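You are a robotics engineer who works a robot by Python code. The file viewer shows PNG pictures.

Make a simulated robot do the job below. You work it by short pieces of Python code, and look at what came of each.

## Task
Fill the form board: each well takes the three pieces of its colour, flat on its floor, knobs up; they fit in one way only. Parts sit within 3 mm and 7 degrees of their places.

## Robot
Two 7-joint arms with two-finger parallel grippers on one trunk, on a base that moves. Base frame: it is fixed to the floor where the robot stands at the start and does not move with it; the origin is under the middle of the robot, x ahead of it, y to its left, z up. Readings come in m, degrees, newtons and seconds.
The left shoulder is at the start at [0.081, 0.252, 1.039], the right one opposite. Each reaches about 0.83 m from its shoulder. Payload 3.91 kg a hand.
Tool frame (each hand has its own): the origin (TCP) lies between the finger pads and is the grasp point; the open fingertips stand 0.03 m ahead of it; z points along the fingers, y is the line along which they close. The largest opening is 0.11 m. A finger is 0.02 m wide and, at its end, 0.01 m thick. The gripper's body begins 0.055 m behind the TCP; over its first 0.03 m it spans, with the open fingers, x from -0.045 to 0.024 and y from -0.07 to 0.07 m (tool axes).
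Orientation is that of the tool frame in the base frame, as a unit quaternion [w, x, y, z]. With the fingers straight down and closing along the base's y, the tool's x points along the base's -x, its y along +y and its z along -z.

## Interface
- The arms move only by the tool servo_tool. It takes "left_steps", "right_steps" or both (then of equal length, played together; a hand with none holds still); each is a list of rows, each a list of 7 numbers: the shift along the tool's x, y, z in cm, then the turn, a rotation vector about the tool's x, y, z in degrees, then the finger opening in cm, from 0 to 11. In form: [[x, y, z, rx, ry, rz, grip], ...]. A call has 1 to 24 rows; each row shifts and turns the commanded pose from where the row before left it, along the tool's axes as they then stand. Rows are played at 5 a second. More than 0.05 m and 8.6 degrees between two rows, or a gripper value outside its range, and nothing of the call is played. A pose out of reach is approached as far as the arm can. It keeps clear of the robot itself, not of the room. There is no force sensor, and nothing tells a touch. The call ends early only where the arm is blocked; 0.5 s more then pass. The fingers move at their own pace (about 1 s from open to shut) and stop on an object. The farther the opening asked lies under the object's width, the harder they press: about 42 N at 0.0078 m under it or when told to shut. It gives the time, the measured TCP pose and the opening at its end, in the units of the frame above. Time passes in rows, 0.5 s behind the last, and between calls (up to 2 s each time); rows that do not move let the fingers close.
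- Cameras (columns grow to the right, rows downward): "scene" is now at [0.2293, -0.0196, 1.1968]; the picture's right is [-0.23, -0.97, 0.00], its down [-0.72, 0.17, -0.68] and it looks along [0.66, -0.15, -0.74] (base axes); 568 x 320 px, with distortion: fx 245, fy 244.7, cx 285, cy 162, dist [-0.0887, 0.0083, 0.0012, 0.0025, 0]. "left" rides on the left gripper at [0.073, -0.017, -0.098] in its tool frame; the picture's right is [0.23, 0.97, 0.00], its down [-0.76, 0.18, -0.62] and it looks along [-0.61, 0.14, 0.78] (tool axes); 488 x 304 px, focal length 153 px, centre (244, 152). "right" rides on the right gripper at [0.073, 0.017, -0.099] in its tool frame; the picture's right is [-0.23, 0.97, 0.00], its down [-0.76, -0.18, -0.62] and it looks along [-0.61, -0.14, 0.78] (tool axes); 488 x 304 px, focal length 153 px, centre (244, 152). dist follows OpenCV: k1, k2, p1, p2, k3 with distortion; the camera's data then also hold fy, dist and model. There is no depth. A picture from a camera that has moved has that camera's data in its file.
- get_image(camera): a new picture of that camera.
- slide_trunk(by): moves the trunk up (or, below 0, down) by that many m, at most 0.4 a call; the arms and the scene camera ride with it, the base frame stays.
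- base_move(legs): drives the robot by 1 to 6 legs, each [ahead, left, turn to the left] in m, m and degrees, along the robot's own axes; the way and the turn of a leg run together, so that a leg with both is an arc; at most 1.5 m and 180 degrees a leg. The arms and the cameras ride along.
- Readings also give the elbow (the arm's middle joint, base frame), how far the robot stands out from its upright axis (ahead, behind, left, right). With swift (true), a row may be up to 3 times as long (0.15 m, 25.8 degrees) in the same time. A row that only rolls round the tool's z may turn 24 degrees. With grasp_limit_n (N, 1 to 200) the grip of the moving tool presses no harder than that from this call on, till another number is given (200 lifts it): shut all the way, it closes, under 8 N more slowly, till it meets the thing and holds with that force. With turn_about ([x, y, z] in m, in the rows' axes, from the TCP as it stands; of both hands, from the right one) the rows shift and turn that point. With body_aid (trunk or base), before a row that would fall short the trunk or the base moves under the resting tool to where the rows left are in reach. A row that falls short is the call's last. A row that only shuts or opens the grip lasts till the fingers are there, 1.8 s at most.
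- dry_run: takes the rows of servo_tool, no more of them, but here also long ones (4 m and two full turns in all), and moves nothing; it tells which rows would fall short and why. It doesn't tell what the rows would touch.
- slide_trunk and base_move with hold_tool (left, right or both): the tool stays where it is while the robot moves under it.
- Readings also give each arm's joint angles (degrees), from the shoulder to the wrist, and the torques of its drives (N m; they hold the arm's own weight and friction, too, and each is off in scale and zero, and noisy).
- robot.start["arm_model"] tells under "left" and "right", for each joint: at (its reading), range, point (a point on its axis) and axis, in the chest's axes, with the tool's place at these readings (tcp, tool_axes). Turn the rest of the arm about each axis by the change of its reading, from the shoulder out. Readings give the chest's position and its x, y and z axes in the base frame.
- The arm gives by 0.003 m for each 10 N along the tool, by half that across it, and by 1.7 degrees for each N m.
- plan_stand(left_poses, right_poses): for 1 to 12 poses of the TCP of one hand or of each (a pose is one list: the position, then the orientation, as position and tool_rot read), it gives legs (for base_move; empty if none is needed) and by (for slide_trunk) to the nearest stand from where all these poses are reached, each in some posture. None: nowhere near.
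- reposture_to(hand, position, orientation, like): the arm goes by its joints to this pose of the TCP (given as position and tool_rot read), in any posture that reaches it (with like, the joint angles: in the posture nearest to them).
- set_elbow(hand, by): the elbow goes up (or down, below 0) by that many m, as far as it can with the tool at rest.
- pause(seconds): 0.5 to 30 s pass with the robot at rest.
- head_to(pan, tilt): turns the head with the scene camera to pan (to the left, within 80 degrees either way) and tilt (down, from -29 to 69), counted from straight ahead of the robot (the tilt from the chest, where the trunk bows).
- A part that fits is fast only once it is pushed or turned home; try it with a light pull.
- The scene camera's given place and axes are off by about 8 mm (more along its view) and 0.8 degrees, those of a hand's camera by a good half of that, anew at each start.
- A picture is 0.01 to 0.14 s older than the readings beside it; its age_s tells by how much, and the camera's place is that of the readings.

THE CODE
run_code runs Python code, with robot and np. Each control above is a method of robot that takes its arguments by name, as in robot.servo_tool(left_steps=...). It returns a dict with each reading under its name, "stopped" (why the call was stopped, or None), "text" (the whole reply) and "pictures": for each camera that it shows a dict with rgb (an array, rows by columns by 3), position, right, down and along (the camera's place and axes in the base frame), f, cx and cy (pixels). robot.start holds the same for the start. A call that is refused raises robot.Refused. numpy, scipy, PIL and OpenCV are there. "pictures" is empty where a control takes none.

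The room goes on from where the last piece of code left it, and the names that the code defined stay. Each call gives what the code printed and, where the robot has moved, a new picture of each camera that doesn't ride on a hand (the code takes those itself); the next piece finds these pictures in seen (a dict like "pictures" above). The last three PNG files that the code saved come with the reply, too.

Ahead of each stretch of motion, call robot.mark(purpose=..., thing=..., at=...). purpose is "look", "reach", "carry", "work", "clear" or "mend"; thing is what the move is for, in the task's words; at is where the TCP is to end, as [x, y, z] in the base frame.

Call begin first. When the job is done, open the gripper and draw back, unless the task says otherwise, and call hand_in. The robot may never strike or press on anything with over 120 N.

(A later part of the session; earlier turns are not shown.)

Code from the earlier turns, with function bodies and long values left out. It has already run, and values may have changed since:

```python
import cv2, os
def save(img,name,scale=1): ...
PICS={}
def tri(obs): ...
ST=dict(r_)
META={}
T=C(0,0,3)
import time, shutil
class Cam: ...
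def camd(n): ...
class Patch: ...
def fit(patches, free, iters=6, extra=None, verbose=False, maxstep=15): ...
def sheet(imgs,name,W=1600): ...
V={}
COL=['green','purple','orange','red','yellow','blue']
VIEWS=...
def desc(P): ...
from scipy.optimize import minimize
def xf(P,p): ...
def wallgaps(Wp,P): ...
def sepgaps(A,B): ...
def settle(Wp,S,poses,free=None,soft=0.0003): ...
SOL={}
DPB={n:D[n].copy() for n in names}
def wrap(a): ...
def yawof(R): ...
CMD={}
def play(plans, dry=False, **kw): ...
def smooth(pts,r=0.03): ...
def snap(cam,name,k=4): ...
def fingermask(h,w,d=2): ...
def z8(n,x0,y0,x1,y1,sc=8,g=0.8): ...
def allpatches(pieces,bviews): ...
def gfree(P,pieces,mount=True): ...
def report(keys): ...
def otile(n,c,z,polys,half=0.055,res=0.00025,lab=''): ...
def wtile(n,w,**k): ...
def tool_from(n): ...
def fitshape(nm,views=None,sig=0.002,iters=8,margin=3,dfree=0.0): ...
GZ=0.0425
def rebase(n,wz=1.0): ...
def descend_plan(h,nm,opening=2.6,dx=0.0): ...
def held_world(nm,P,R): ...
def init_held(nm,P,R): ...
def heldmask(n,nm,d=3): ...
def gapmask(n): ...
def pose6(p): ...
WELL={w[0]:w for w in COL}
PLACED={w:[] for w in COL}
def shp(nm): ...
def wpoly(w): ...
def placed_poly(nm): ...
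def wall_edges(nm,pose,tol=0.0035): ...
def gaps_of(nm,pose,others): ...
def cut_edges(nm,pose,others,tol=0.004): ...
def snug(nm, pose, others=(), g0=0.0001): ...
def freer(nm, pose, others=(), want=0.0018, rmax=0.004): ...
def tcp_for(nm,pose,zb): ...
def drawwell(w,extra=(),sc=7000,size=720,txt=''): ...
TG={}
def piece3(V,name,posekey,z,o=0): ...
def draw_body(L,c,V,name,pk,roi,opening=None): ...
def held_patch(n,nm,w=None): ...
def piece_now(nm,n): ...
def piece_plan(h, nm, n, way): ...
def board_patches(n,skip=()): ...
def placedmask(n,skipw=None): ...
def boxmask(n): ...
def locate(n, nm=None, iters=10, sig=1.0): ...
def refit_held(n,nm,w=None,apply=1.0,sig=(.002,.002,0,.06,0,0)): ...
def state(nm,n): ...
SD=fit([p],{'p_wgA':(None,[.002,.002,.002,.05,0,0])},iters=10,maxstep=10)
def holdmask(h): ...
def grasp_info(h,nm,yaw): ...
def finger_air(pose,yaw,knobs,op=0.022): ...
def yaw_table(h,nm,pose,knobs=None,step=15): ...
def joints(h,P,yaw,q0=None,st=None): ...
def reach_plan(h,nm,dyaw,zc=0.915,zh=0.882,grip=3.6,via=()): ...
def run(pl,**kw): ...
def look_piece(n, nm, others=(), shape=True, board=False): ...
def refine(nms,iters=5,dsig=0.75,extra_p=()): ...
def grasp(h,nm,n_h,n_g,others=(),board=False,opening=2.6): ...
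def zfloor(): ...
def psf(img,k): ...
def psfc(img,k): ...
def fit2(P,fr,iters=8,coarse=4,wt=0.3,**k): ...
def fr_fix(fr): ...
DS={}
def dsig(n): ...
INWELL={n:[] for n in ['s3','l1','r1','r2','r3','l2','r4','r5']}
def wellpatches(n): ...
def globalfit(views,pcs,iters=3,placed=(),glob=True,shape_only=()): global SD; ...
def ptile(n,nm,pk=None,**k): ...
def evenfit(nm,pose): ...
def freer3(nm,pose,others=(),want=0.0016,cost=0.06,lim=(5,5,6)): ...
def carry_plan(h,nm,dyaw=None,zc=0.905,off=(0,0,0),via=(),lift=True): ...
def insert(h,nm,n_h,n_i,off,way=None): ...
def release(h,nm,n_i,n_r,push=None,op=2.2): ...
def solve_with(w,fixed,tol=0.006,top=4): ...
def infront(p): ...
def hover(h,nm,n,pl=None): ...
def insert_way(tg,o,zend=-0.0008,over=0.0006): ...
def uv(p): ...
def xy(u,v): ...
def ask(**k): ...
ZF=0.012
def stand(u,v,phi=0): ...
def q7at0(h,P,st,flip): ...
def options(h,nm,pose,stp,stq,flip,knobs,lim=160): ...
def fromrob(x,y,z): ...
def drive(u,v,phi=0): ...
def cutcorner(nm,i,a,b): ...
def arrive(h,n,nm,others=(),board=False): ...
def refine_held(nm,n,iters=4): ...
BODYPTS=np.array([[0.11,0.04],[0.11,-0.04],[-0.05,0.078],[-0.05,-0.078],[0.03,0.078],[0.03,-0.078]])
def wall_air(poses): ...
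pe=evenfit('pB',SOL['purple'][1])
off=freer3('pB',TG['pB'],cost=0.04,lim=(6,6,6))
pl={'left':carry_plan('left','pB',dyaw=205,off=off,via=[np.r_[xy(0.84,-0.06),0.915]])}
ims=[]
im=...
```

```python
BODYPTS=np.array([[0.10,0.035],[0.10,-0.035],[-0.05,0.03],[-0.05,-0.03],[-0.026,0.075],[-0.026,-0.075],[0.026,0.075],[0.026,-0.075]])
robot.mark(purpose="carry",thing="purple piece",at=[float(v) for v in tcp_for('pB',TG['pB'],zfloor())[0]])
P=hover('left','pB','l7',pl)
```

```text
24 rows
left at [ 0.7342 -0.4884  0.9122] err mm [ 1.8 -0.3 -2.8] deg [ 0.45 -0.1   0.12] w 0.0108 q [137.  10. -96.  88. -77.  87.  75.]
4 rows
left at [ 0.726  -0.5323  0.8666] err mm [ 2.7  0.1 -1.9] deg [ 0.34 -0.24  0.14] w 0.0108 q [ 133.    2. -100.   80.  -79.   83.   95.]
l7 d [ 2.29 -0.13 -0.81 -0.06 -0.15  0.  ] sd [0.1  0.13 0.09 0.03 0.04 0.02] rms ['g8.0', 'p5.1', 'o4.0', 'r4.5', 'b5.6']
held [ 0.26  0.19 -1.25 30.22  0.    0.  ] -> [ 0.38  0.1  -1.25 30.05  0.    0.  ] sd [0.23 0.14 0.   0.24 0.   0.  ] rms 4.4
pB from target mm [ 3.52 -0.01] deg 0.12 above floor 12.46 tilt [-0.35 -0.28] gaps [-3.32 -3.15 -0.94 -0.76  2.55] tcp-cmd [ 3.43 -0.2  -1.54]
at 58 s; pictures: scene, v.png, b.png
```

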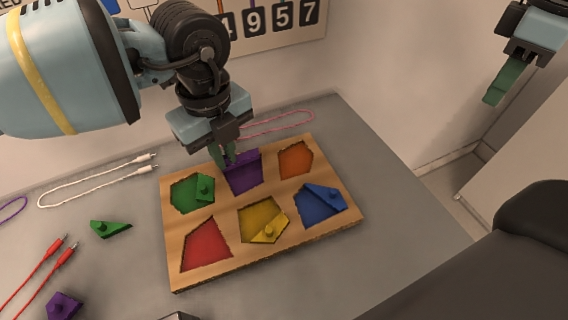

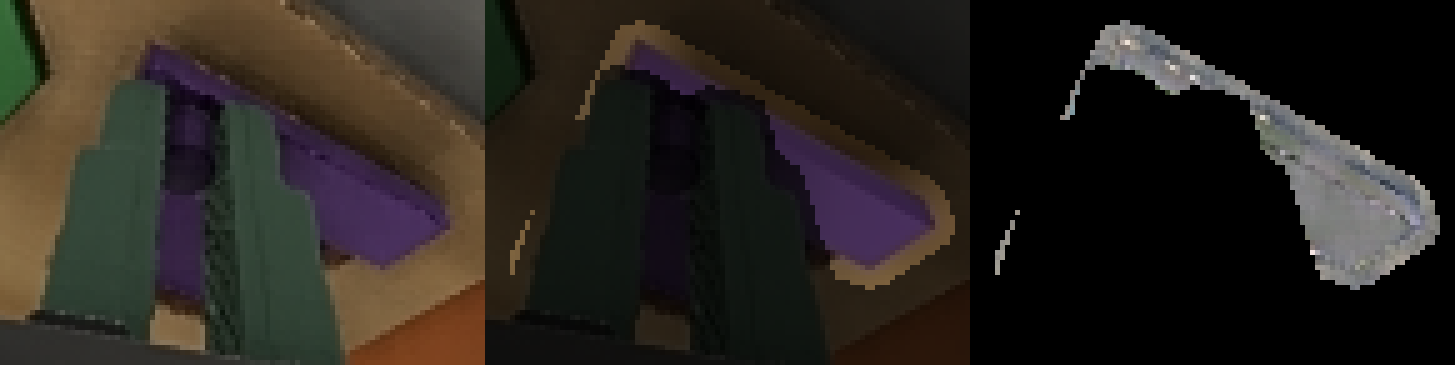

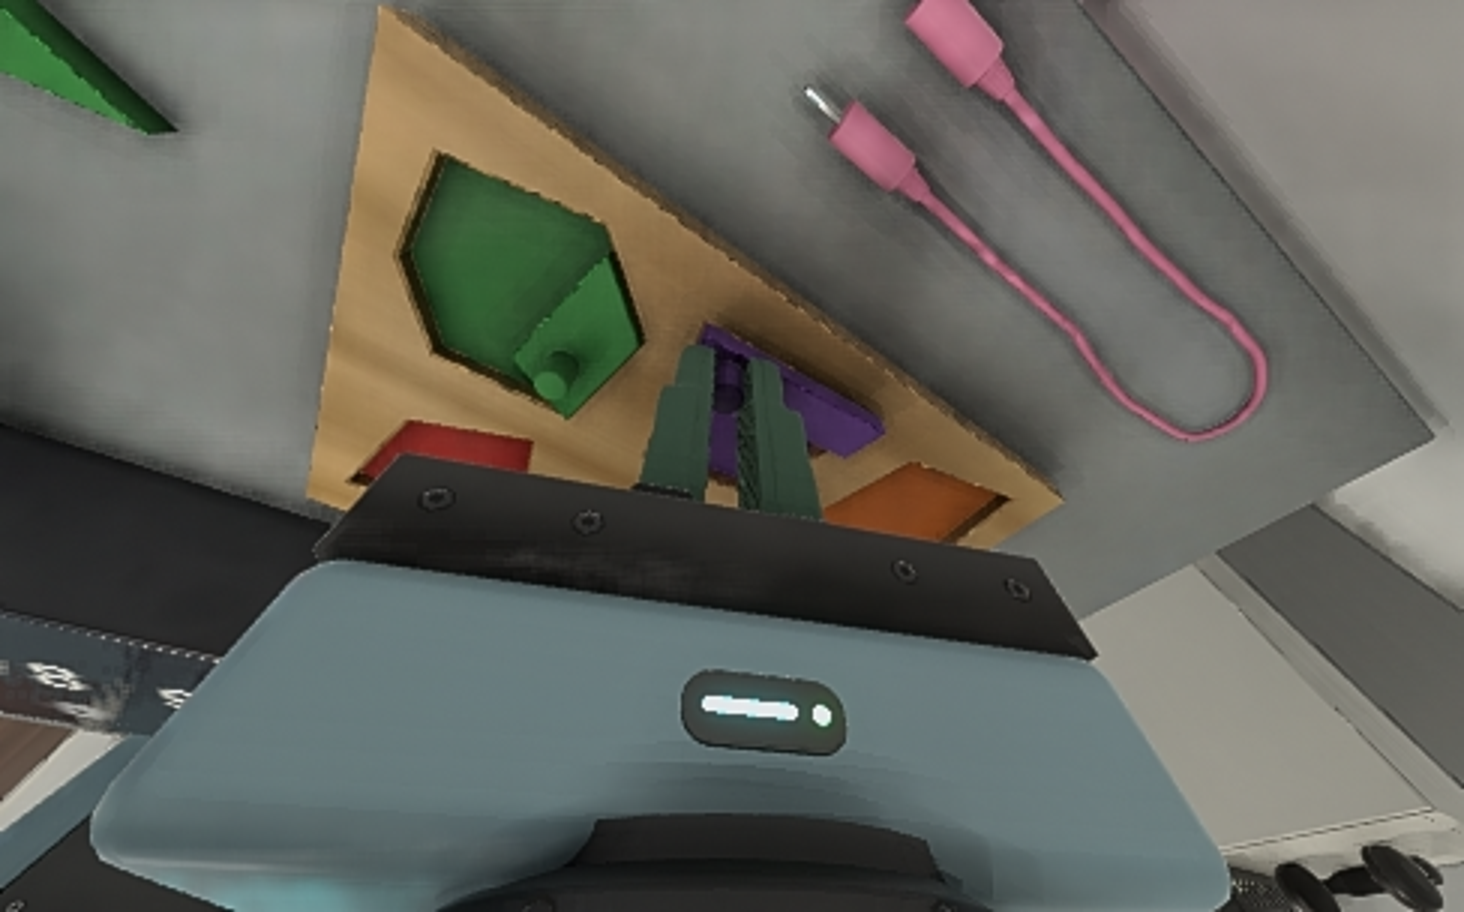

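```python
BV=['s3','l1','r2','r3','l2','r4','r5','r8','r10','r15','s6','l4','r18','l7','r13']
VIEWS['gB']=['s6','l2','r5','l4','l5'];VIEWS['pA']=['s6','l2','l1','s3']
for n in ['l7','r15']: DS[n]=np.r_[0.0015,0.0015,0.002,[np.radians(0.09)]*3]
t0=time.time();P=globalfit(['s6','r5','r10','r15','l7','l4','l2','r13','r3'],['gB','pA'],iters=4,placed=['gA','bA','yA']);print(time.time()-t0)
report(['zt','bd','ch','pk','m_left','m_right','d_l7'])
for o in ['gA','bA','yA']: print(o,pose6(V['p_w'+o]),pose6(SD['p_w'+o]),(np.sort(gaps_of(o,V['p_w'+o][[0,1,3]],[]))[:7]*1e3).round(2))
for w in COL: print(w,desc(V['w_'+w]))
sheet([wtile(n,'purple',res=0.0002,half=0.052) for n in ['r5','r10','s6']]+[p.view(4) for p in P if p.ok and p.n=='l7' and p.w=='green'],'v.png')
```

```text
0 20603.9 10.04
1 19460.5 14.65
2 19395.0 8.01
3 19170.0 10.58
122.95324802398682
zt [0.7993] [0.0002]
bd [0.0179 0.0073] [0.0001 0.0001]
ch [0.0012 0.0005 0.0001] [0. 0. 0.]
pk [0.0105 0.0153 0.0057] [0.0001 0.0001 0.    ]
m_left [ 0.83  4.03 -8.5  -0.16  0.3  -0.03] [0.13 0.15 0.2  0.04 0.03 0.02]
m_right [ 3.76 -1.2  -0.88 -0.1   0.31  0.03] [0.12 0.11 0.14 0.03 0.03 0.03]
d_l7 [ 1.58 -0.18 -0.85 -0.02 -0.03 -0.01] [0.14 0.15 0.22 0.04 0.05 0.03]
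gA [ 714.13 -473.2    11.31  104.39    0.      0.  ] [0.1  0.08 0.08 0.08 0.   0.  ] [-0.49  0.11  0.39  1.29  1.56  7.17 17.55]
bA [ 553.46 -611.97   11.7   -92.21    0.      0.  ] [0.12 0.15 0.15 0.13 0.   0.  ] [0.14 0.56 0.57 0.62 0.85 1.   1.07]
yA [ 582.39 -496.74   12.94  109.62    0.      0.  ] [0.17 0.17 0.48 0.18 0.   0.  ] [-0.48 -0.42 -0.24 -0.15  0.78  0.9  11.37]
green <142> 35.3 <118> 51.8 <105> 48.4 <121> 38.9 <124> 49.0 <109> 36.7  A=4813
purple <88> 54.0 <115> 65.0 <72> 79.0 <85> 68.5  A=4289
orange <77> 53.1 <125> 40.9 <138> 44.1 <83> 58.1 <117> 65.3  A=4354
red <76> 77.2 <75> 76.7 <79> 49.7 <129> 54.5  A=3916
yellow <105> 46.6 <124> 42.3 <111> 55.3 <99> 58.2 <103> 55.5  A=4541
blue <80> 78.7 <98> 35.1 <123> 56.8 <116> 33.0 <123> 59.7  A=4487
at 58 s; pictures: v.png
```

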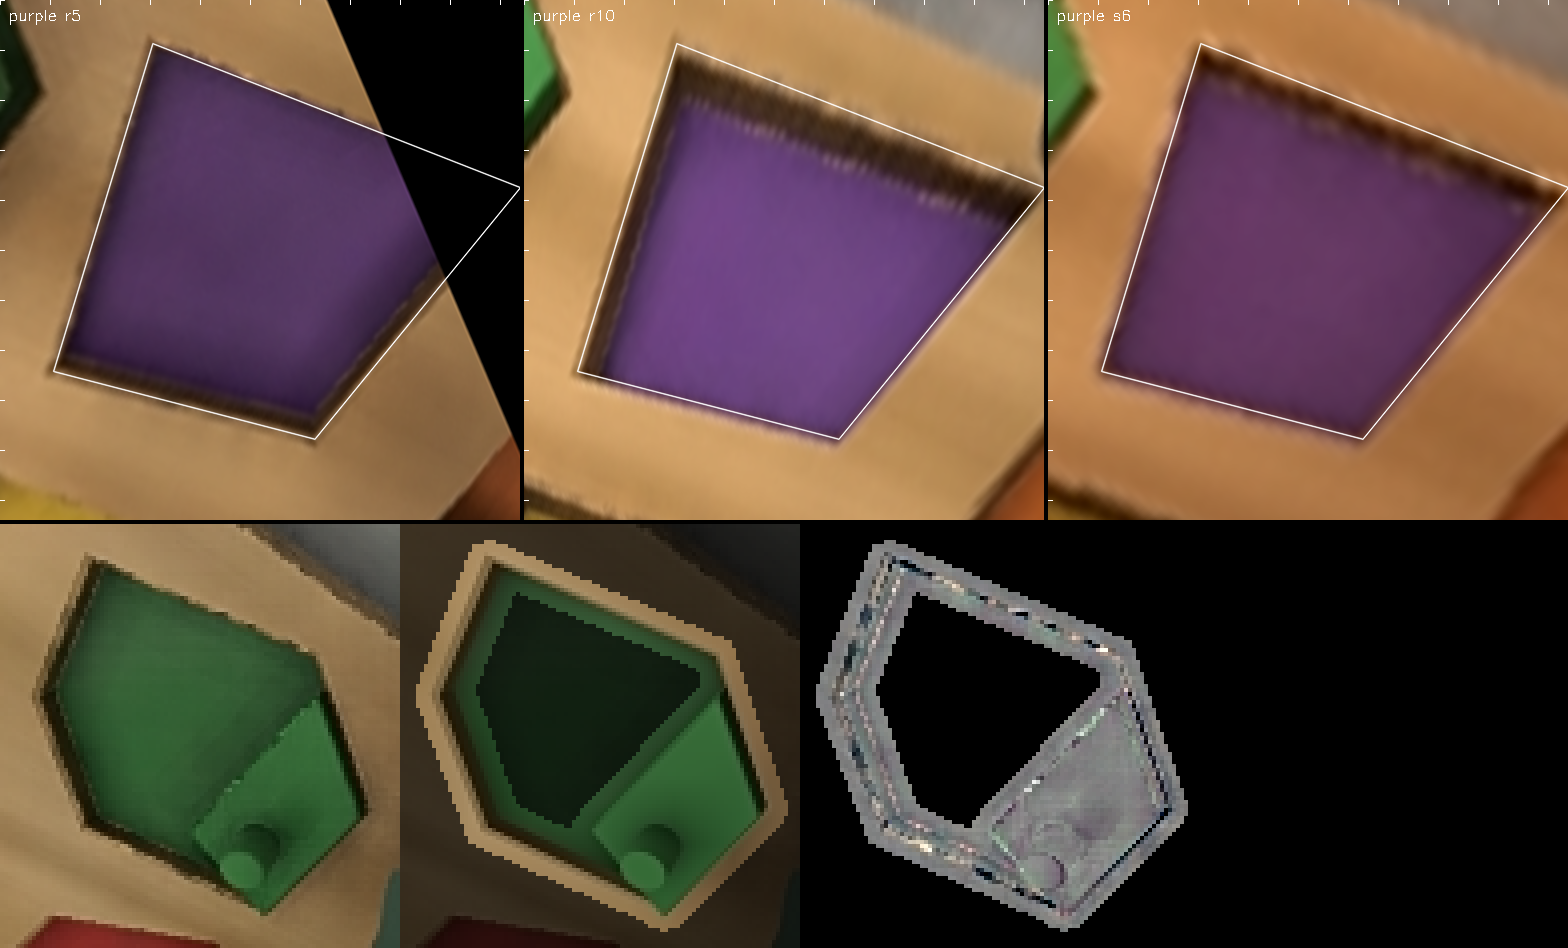

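```python
BIAS=0.0003
def gaps_of(nm,pose,others):
    P=xf(shp(nm),pose);return BIAS+np.concatenate([wallgaps(wpoly(WELL[nm[0]]),P).ravel()]+[sepgaps(P,placed_poly(o)) for o in others])
for o in ['gA','bA','yA']: V['p_w'+o][2]=ZF
fit2([Patch('l6','piece',items=[(o,'p_'+o)],mask=heldmask('l6','pB',5)) for o in ['gB','oA']],{'d_l6':(DPB['l6'],dsig('l6'))},coarse=0)
V['p_hpB'][2]=V['zt'][0]+GZ-tool_from('l6')[0][2];refit_held('l6','pB');refit_held('l7','pB','purple',apply=0.3)
TG['pB']=snug('pB',TG['pB']);print(np.sort(gaps_of('pB',TG['pB'],[]))[:6]*1e3);off=freer3('pB',TG['pB'],cost=0.02,lim=(3,3,2));state('pB','l7')
def near(h,nm,n0,n1,off,z=0.0085):
    play({h:piece_plan(h,nm,n0,[(TG[nm]+off,z+0.002),(TG[nm]+off,z)])})
    snap(h,n1);INWELL[n1]=sum(PLACED.values(),[])
    P_=tool_from(n0)[0]+CMD[h][0]-META[n0]['cmd'][h][0];V['d_'+n1][:3]+=P_-tool_from(n1)[0];DPB[n1][:3]=V['d_'+n1][:3]
    locate(n1,nm);im=refit_held(n1,nm,WELL[nm[0]],apply=0);state(nm,n1);sheet([im,z8(n1,180,60,340,170,8)],'v.png',W=1700)
near('left','pB','l7','l8',off)
```

```text
held [ 0.26  0.19 -1.28 30.22  0.    0.  ] -> [ 0.11  0.09 -1.28 30.21  0.    0.  ] sd [0.06 0.07 0.   0.09 0.   0.  ] rms 4.2
held [ 0.11  0.09 -1.28 30.21  0.    0.  ] -> [ 0.22  0.05 -1.28 30.    0.    0.  ] sd [0.22 0.14 0.   0.23 0.   0.  ] rms 4.5
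[0.1    0.1    0.1294 0.2086 1.0092 1.7932]
pB entry offset [-0.6 -0.2] -0.0 air along the way [0.47, 0.35, 0.24, 0.1]
pB from target mm [ 3.02 -0.04] deg 0.21 above floor 11.75 tilt [-0.2  -0.31] gaps [-2.96 -2.68 -0.74 -0.59  2.92] tcp-cmd [ 3.21 -0.12 -1.69]
left at [ 0.7219 -0.5327  0.8634] err mm [ 2.2 -0.1 -1.9] deg [ 0.33 -0.24  0.39] w 0.0108 q [ 133.    2. -100.   81.  -79.   82.   95.]
l8 d [-0.45  0.18 -0.02 -0.03 -0.08 -0.02] sd [0.09 0.12 0.09 0.03 0.03 0.02] rms ['g6.6', 'p3.9', 'o4.5', 'r4.2', 'b5.2']
held [ 0.14  0.08 -1.28 30.15  0.    0.  ] -> [-0.3   0.08 -1.28 29.67  0.    0.  ] sd [0.09 0.13 0.   0.12 0.   0.  ] rms 4.6
pB from target mm [-0.81 -0.06] deg 0.12 above floor 8.37 tilt [-0.3 -0.3] gaps [0.4  0.48 0.52 0.7  0.86] tcp-cmd [ 2.92  0.04 -1.82]
at 59 s; pictures: scene, v.png
```

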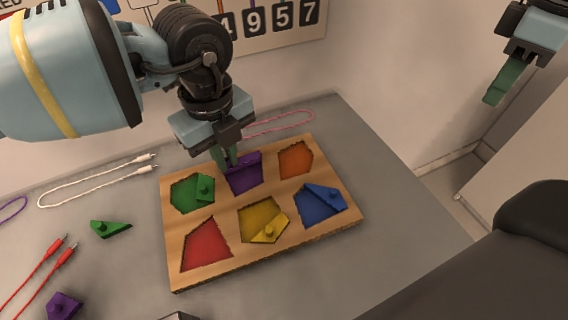

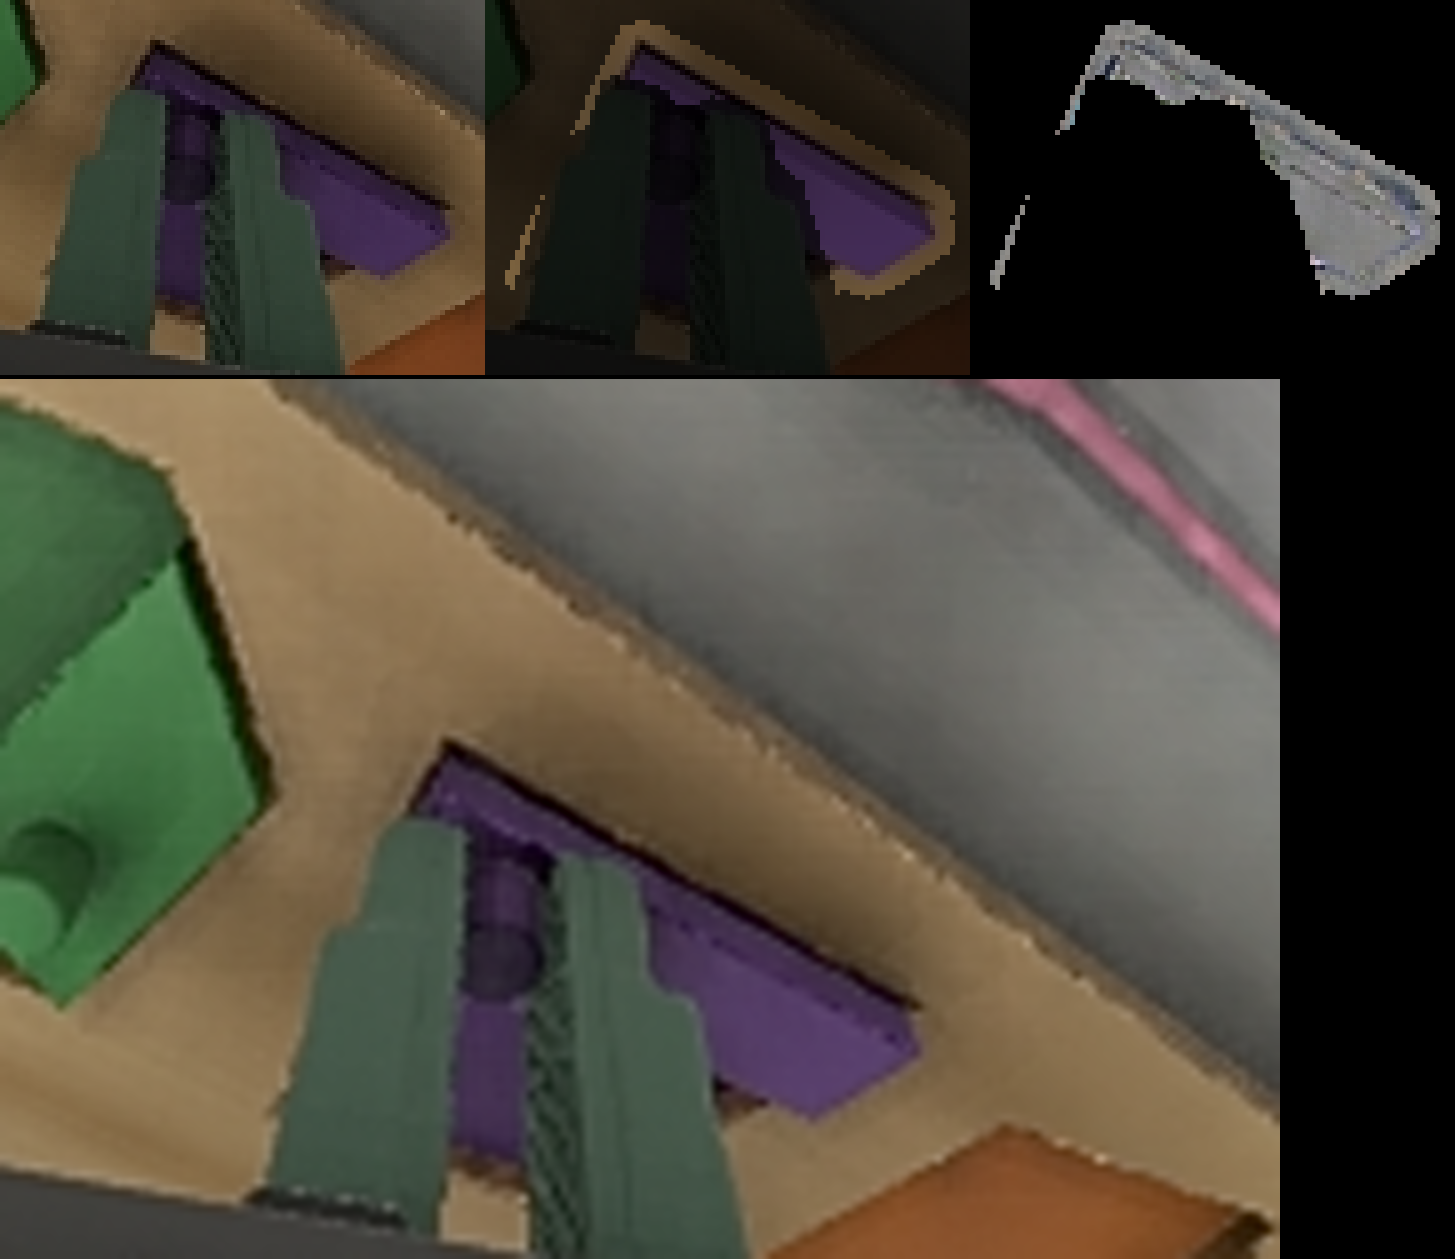

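```python
def insert(h,nm,n_h,n_i,off,over=0.0006,udir=None,way=None):
    z0=piece_now(nm,n_h)[1]
    if way is None:
        way=[w for w in insert_way(TG[nm],off,over=over) if w[1]<z0-0.001]
        if udir is not None: way[-1]=(TG[nm]+np.r_[np.array(udir)/np.linalg.norm(udir)*over,0],way[-1][1])
    play({h:piece_plan(h,nm,n_h,way)})
    snap(h,n_i);INWELL[n_i]=sum(PLACED.values(),[])
    P_=tool_from(n_h)[0]+CMD[h][0]-META[n_h]['cmd'][h][0];V['d_'+n_i][:3]+=P_-tool_from(n_i)[0];DPB[n_i][:3]=V['d_'+n_i][:3]
    P=locate(n_i,nm,sig=1.2);im=refit_held(n_i,nm,WELL[nm[0]],apply=0);r=state(nm,n_i)
    sheet([im,z8(n_i,170,60,330,170,8)],'v.png',W=1700);return r
p_,z_=insert('left','pB','l8','l9',off,over=0.0007)
```

```text
left at [ 0.7237 -0.5322  0.8548] err mm [ 2.6  0.1 -1.3] deg [ 0.22 -0.12  0.39] w 0.0108 q [ 132.    2. -100.   81.  -80.   82.   95.]
l9 d [-1.02  0.27  0.12 -0.09 -0.08 -0.  ] sd [0.09 0.1  0.09 0.03 0.03 0.02] rms ['g6.5', 'p5.2', 'o4.7', 'r4.7', 'b5.6']
held [ 0.14  0.08 -1.28 30.15  0.    0.  ] -> [ 1.25 -0.53 -1.28 30.33  0.    0.  ] sd [0.08 0.11 0.   0.09 0.   0.  ] rms 4.9
pB from target mm [-0.3   0.25] deg 0.06 above floor -0.77 tilt [-0.17 -0.2 ] gaps [-0.04  0.06  0.41  0.49  1.03] tcp-cmd [ 2.05  0.14 -1.79]
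at 60 s; pictures: scene, v.png
```

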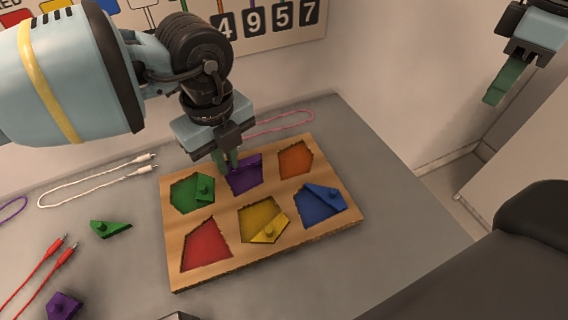

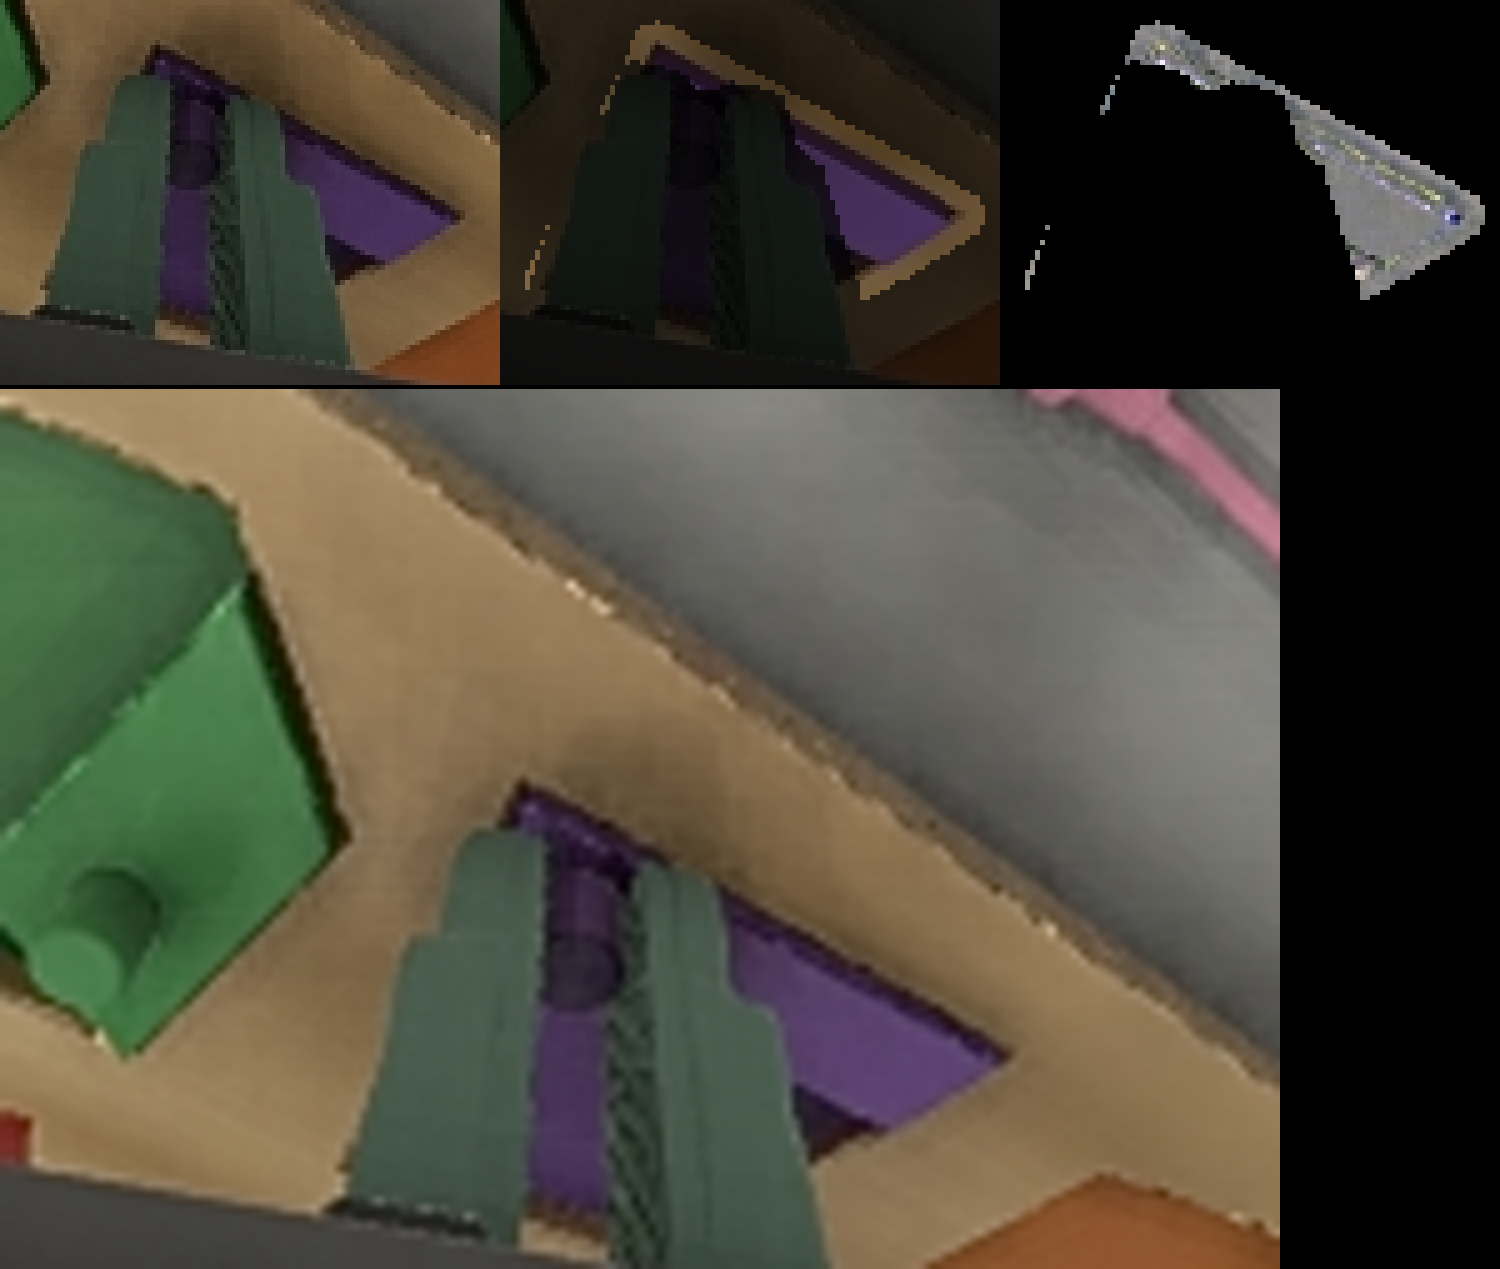

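```python
robot.mark(purpose="clear",thing="purple piece",at=[float(TG['pB'][0]),float(TG['pB'][1]),0.91]);release('left','pB','l9','l10')
SOL['orange']=settle(wpoly('orange'),[shp('o'+k) for k in 'ABC'],SOL['orange'])[0]
for nm in ['oA','oB','oC']: print(nm,desc(V['s_'+nm]))
for nm,i in [('oA',0),('oB',1)]: TG[nm]=snug(nm,evenfit(nm,SOL['orange'][i]))
TG['gB']=snug('gB',evenfit('gB',SOL['green'][1]));print('gB with gA',(np.sort(gaps_of('gB',TG['gB'],['gA']))[:8]*1e3).round(2));d=freer3('gB',TG['gB'],['gA'],cost=0.02)
TG['pA']=snug('pA',SOL['purple'][0],['pB']);print('pA',(np.sort(gaps_of('pA',TG['pA'],['pB']))[:8]*1e3).round(2));freer3('pA',TG['pA'],['pB'])
sheet([drawwell('green',[('gB',TG['gB'],(255,0,0)),('gB',TG['gB']+d,(0,160,0))],sc=5500,size=540),drawwell('orange',[('oA',TG['oA'],(255,0,0)),('oB',TG['oB'],(255,0,0))],sc=5200,size=540),drawwell('purple',[('pA',TG['pA'],(255,0,0))],sc=5500,size=540)],'a.png',W=1700)
for nm in ['oA','oB','gB','pA']:
    w=WELL[nm[0]];kn=[SOL[w][i][:2] for i in range(3) if 'ABC'[i]!=nm[1]];print(nm,' '.join(options('left',nm,TG[nm],ST,ST,-1,kn)[0]))
```

```text
left at [ 0.725  -0.53    0.8539] err mm [ 3.9  2.3 -2.2] deg [ 0.23 -0.01  0.51] w 0.0218 q [ 132.    2. -100.   81.  -80.   82.   95.]
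l10 d [ 0.73  0.67 -0.06 -0.02 -0.23 -0.08] sd [0.08 0.11 0.09 0.03 0.03 0.02] rms ['g6.4', 'p4.6', 'o4.0', 'r4.4', 'b5.7']
let go: moved [ 0.93  0.33  0.   -0.38  0.    0.  ] from target [0.62 0.58] -0.32 gaps [-0.58 -0.55 -0.34  0.09  1.8   2.48] tcp moved [ 1.15  0.74 -0.37]
oA <131> 39.8 <80> 42.0 <109> 13.8 <136> 43.4 <84> 24.8  A=1677
oB <117> 64.0 <83> 8.1 <112> 80.1 <48> 31.9  A=1211
oC <124> 27.3 <73> 45.5 <97> 39.3 <66> 44.0  A=1382
oA g=0.65 [(14, 0.89, 0.4), (43, 0.61, 0.68), (25, 0.68, 0.61)]
oB g=0.45 [(64, 0.46, 0.44), (8, 0.86, 0.04), (32, 0.38, 0.52)]
gB g=0.91 [(12, 0.85, 0.97), (34, 0.93, 0.88), (50, 0.9, 0.92)]
gB with gA [0.1  0.1  0.1  0.16 0.71 0.83 1.92 2.11]
gB entry offset [ 0.76 -0.85] -0.2 air along the way [0.95, 0.62, 0.36, 0.1]
pA [ 0.1   0.1   0.1   0.3   2.82  2.9  17.43 17.59]
pA entry offset [-0.45  3.04] -0.2 air along the way [1.65, 1.04, 0.57, 0.1]
oA -180>-295(0.60) -170>-285(0.60) -160>-275(0.60) -150>-265(0.63) -140>-255(0.68) -100>-215(0.58) -90>-205(0.53) -60>-175(0.53) 120>4(0.49) 130>14(0.63) 140>24(0.64) 150>34(0.63) 160>44(0.62) 170>54(0.60)
oB -170>-358(0.54) -160>-348(0.52) -150>-338(0.52) -140>-328(0.52) -130>-318(0.50) -120>-308(0.50) -110>-298(0.52) -100>-288(0.60) 10>181(0.57) 20>191(0.58)
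gB -70>-75(0.58) -60>-65(0.55) -50>-55(0.64) 70>64(0.70) 80>74(0.60) 90>84(0.54) 100>94(0.52) 110>104(0.53) 120>114(0.53) 130>124(0.52) 140>134(0.54) 150>144(0.55) 160>154(0.56)
pA -160>-373(0.56) -150>-363(0.55) -140>-353(0.55) -130>-343(0.54) -120>-333(0.54) -70>76(0.65) -60>86(0.54) -50>96(0.51) -40>106(0.69) -30>116(0.71) -10>136(0.71) 0>146(0.71) 10>156(0.69) 20>166(0.66) 30>176(0.64) 40>186(0.61) 50>196(0.50) 60>206(0.52) 130>-83(0.63) 140>-73(0.63) 150>-63(0.63) 160>-53(0.64)
at 60 s; pictures: scene, v.png, a.png
```

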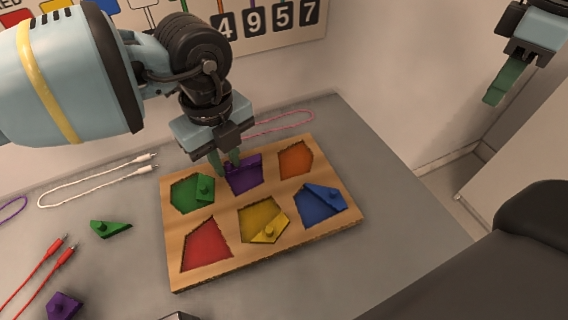

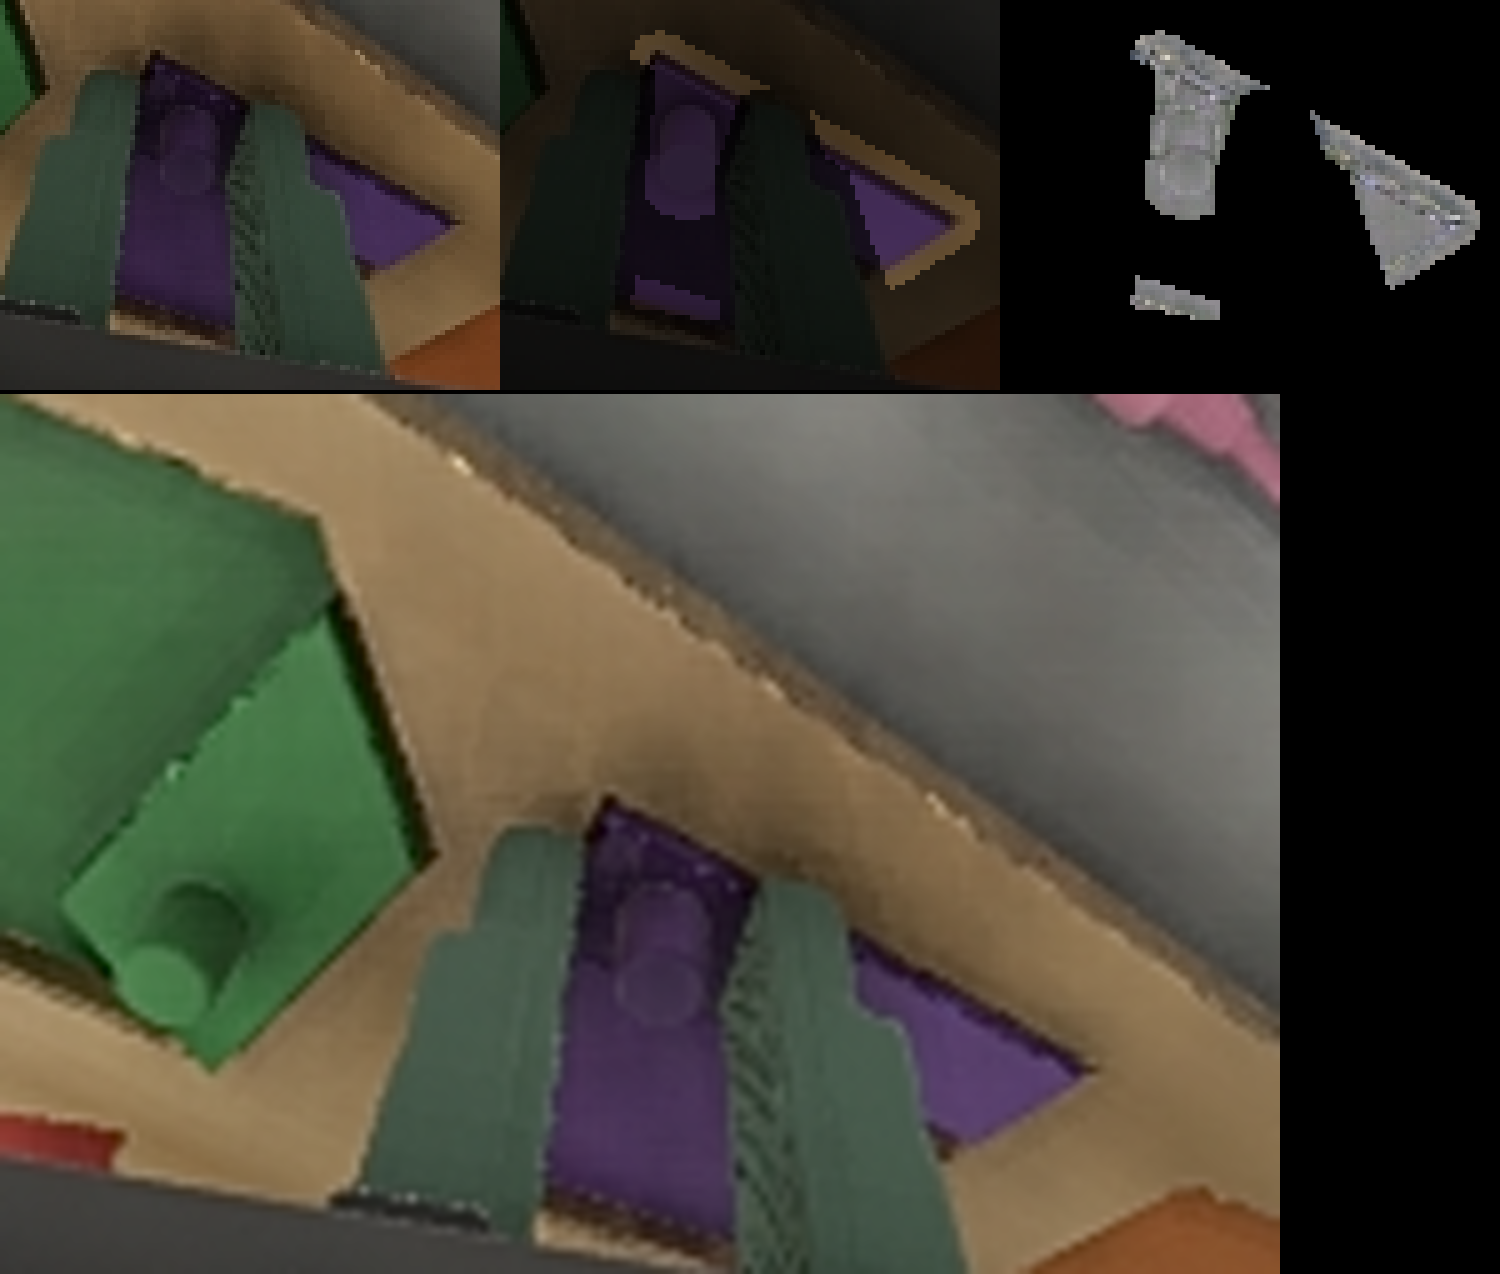

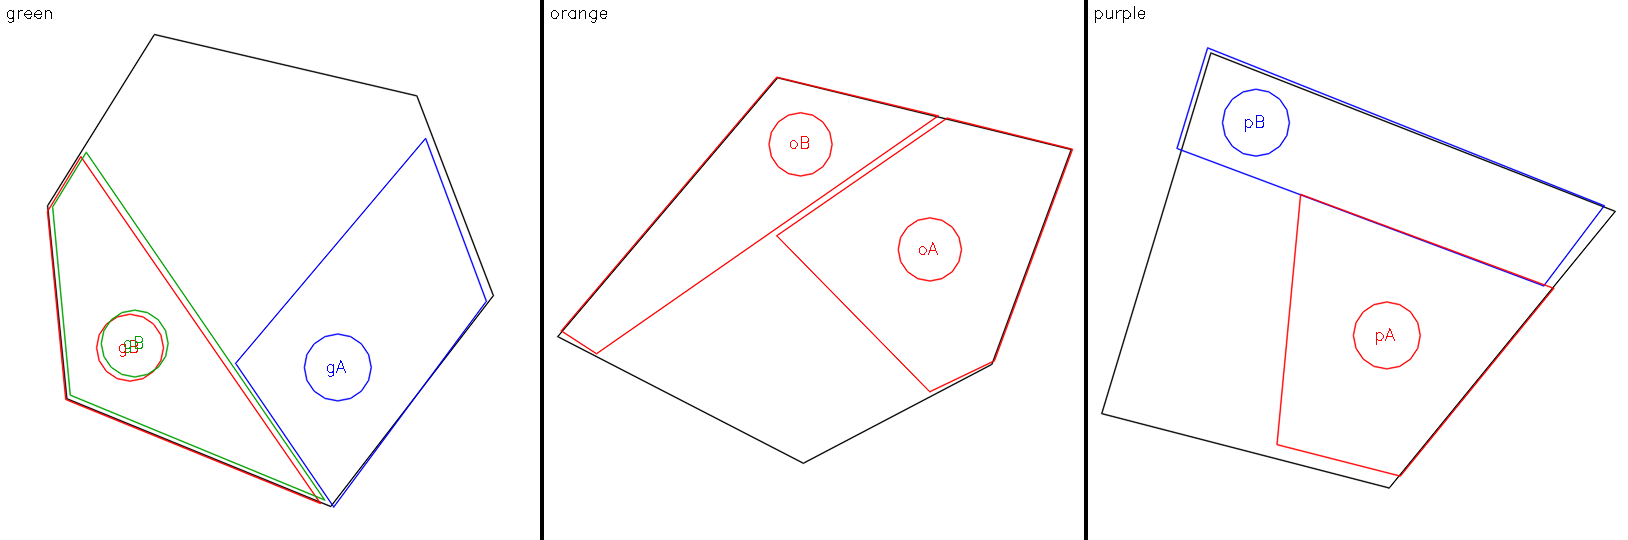

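```python
def feasible(nm,others=None,anchor=None):
    pw=V['p_w'+nm];p0=pw[[0,1,3]].copy() if anchor is None else anchor;sc=np.array([1e-3,1e-3,0.035]);others=[] if others is None else others
    r=minimize(lambda x:x@x,np.zeros(3),method='SLSQP',constraints=dict(type='ineq',fun=lambda x:gaps_of(nm,p0+x*sc,others)*1e3))
    pw[[0,1,3]]=p0+r.x*sc
for o in ['gA','bA','yA','pB']: feasible(o);print(o,pose6(V['p_w'+o]))
L11=open('lib11.py').read().replace("    pw=V['p_w'+nm];print('let go","    V['p_w'+nm]=(V['p_w'+nm]+old)/2;feasible(nm)\n    pw=V['p_w'+nm];print('let go");open('lib11.py','w').write(L11);exec(L11)
rebase('l10',wz=0.7)
robot.mark(purpose="reach",thing="green piece",at=[float(v) for v in np.r_[V['p_gB'][:2],0.8415]])
pl={'left':reach_plan('left','gB',wrap(150-yawof(CMD['left'][1])),zc=0.905)};print(wall_air(pl['left'][0]));run(pl)
P=arrive('left','l11','gB',['pA'],board=True)
P=refine(['gB','pA'],iters=3);sheet([p.view(4) for p in P if p.ok and p.n=='l11'],'v.png')
```

```text
gA [ 714.2 -473.1   12.   104.2    0.     0. ]
bA [ 553.46 -611.97   12.    -92.21    0.      0.  ]
yA [ 582.52 -496.72   12.    109.71    0.      0.  ]
pB [ 723.6  -532.16   12.   -154.37    0.      0.  ]
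rebase left [ 3.2   0.88 -2.16] rot [ 0.21 -0.23  0.4 ]
(0.029, 0.979)
9 rows
left at [ 0.7897 -0.3142  0.8813] err mm [ 0.1 -0.1 -0.7] deg [ 0.22 -0.06  0.09] w 0.0357 q [136.  40. -99. 110. -82.  86.  61.]
l11 d [ 0.23 -2.11  0.14 -0.05 -0.01  0.04] rms [4.4, 4.8]
gB <66> 11.7 <143> 34.3 <118> 50.0 <33> 76.5  A=1168 [ 0.7895 -0.314 ]
pA <71> 49.1 <75> 45.7 <99> 23.2 <115> 44.1  A=1549 [ 0.72   -0.2102]
at 63 s; pictures: scene, b.png, v.png
```

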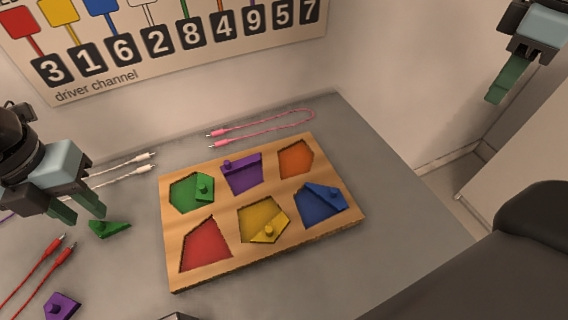

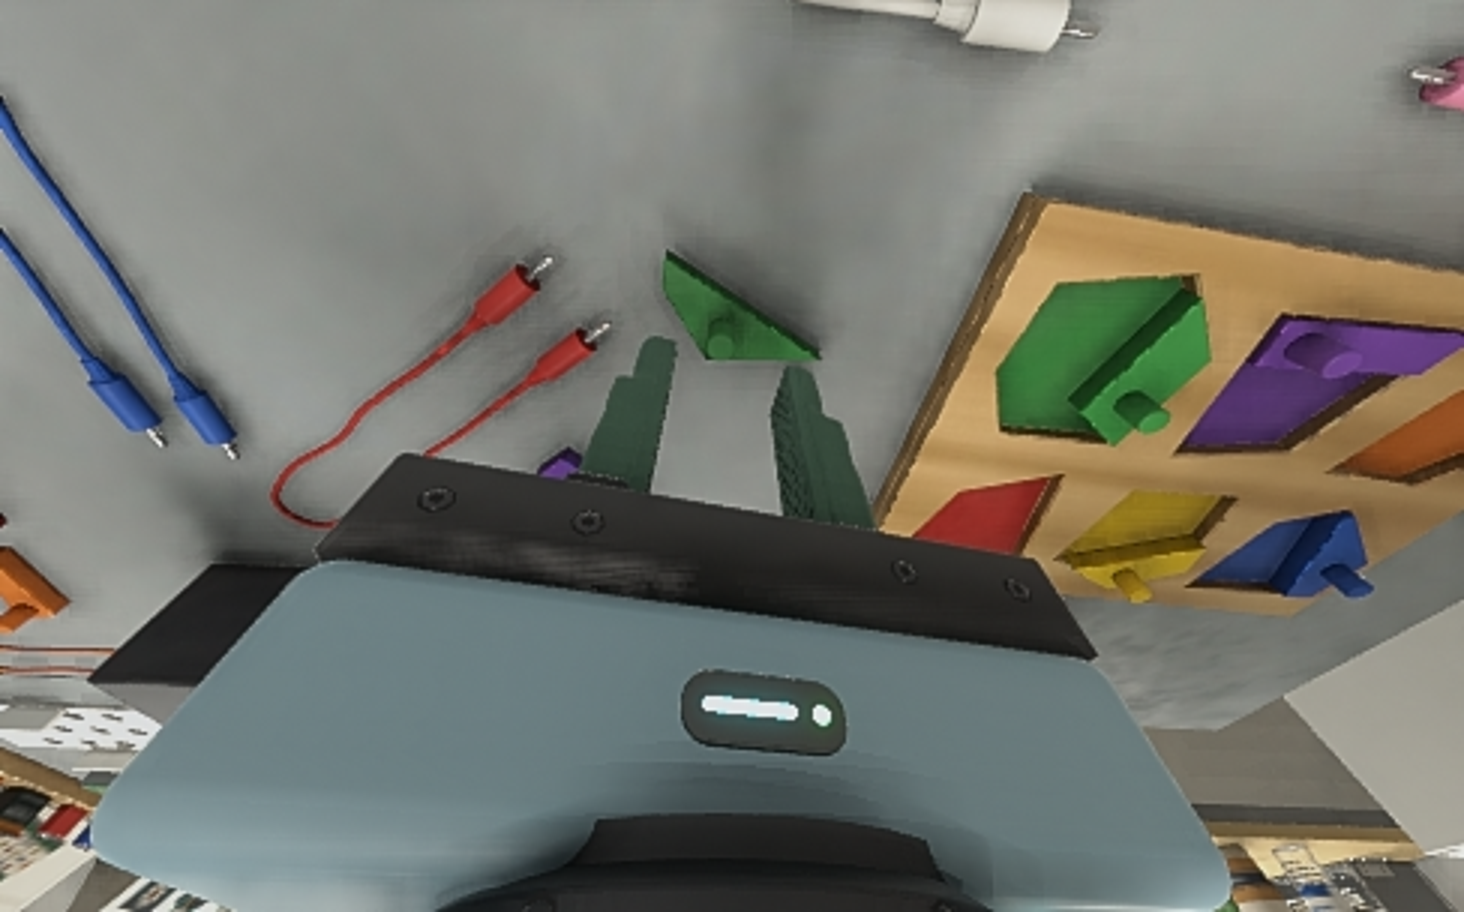

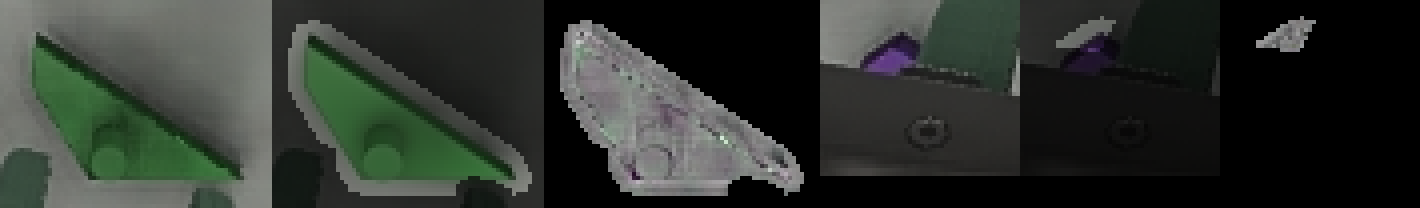

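```python
def arrive(h,n,nm,others=(),board=False):
    snap(h,n);INWELL[n]=sum(PLACED.values(),[]);d=CMD[h][0]-tool_from(n)[0];V['d_'+n][:3]+=0.6*d;DPB[n][:3]=V['d_'+n][:3]
    P=look_piece(n,nm,others,board=board);save(PICS[n]['rgb'],'b.png',3);return P
look_piece('l11','gB',['pA'],board=True);BV.append('l11');refine(['gB'],iters=3)
im=grasp('left','gB','l11','l12',[],board=True)
refine_held('gB','l12',iters=3)
sheet([im,z8('l12',170,60,320,170,7)],'v.png')
TG['gB']=snug('gB',evenfit('gB',TG['gB']));off=freer3('gB',TG['gB'],['gA'],cost=0.02)
```

```text
l11 d [ 0.   -3.27  0.2   0.21 -0.14 -0.06] rms [4.6, 5.7, 6.5, 7.1, 4.2, 5.6, 7.3, 6.4, 7.0]
gB <66> 11.7 <143> 34.3 <118> 50.0 <33> 76.5  A=1171 [ 0.7895 -0.3141]
rebase left [ 0.23 -2.78 -0.26] rot [ 0.39 -0.12 -0.07]
left at [ 0.7907 -0.3124  0.8423] err mm [1.2 1.7 0.5] deg [0.25 0.05 0.06] w 0.011 q [ 133.   41. -102.  111.  -86.   82.   61.]
at grip: tcp-cmd [0.41 1.09 0.27] seen [('well', 8.5), ('well', 8.8), ('well', 4.8), ('well', 7.6), ('well', 9.1), ('well', 6.4), ('board', 8.3)]
held [   0.      0.     -0.26 -149.84    0.      0.  ] -> [  -1.25   -0.05   -0.26 -149.8     0.      0.  ] sd [0.05 0.06 0.   0.07 0.   0.  ] rms 4.9
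held [  -1.25   -0.05   -0.26 -149.8     0.      0.  ] -> [  -1.25   -0.05   -0.26 -149.79    0.      0.  ] sd [0.05 0.06 0.   0.07 0.   0.  ] rms 4.9
gB <66> 11.8 <143> 34.3 <118> 50.0 <33> 76.5  A=1170 [  -1.27   -0.05   -0.26 -149.78    0.      0.  ]
gB g=1.01 [(12, 0.99, 1.03), (34, 1.04, 0.98), (50, 1.0, 1.02)]
gB entry offset [ 0.83 -0.82] -0.3 air along the way [0.93, 0.61, 0.36, 0.1]
at 65 s; pictures: scene, v.png
```

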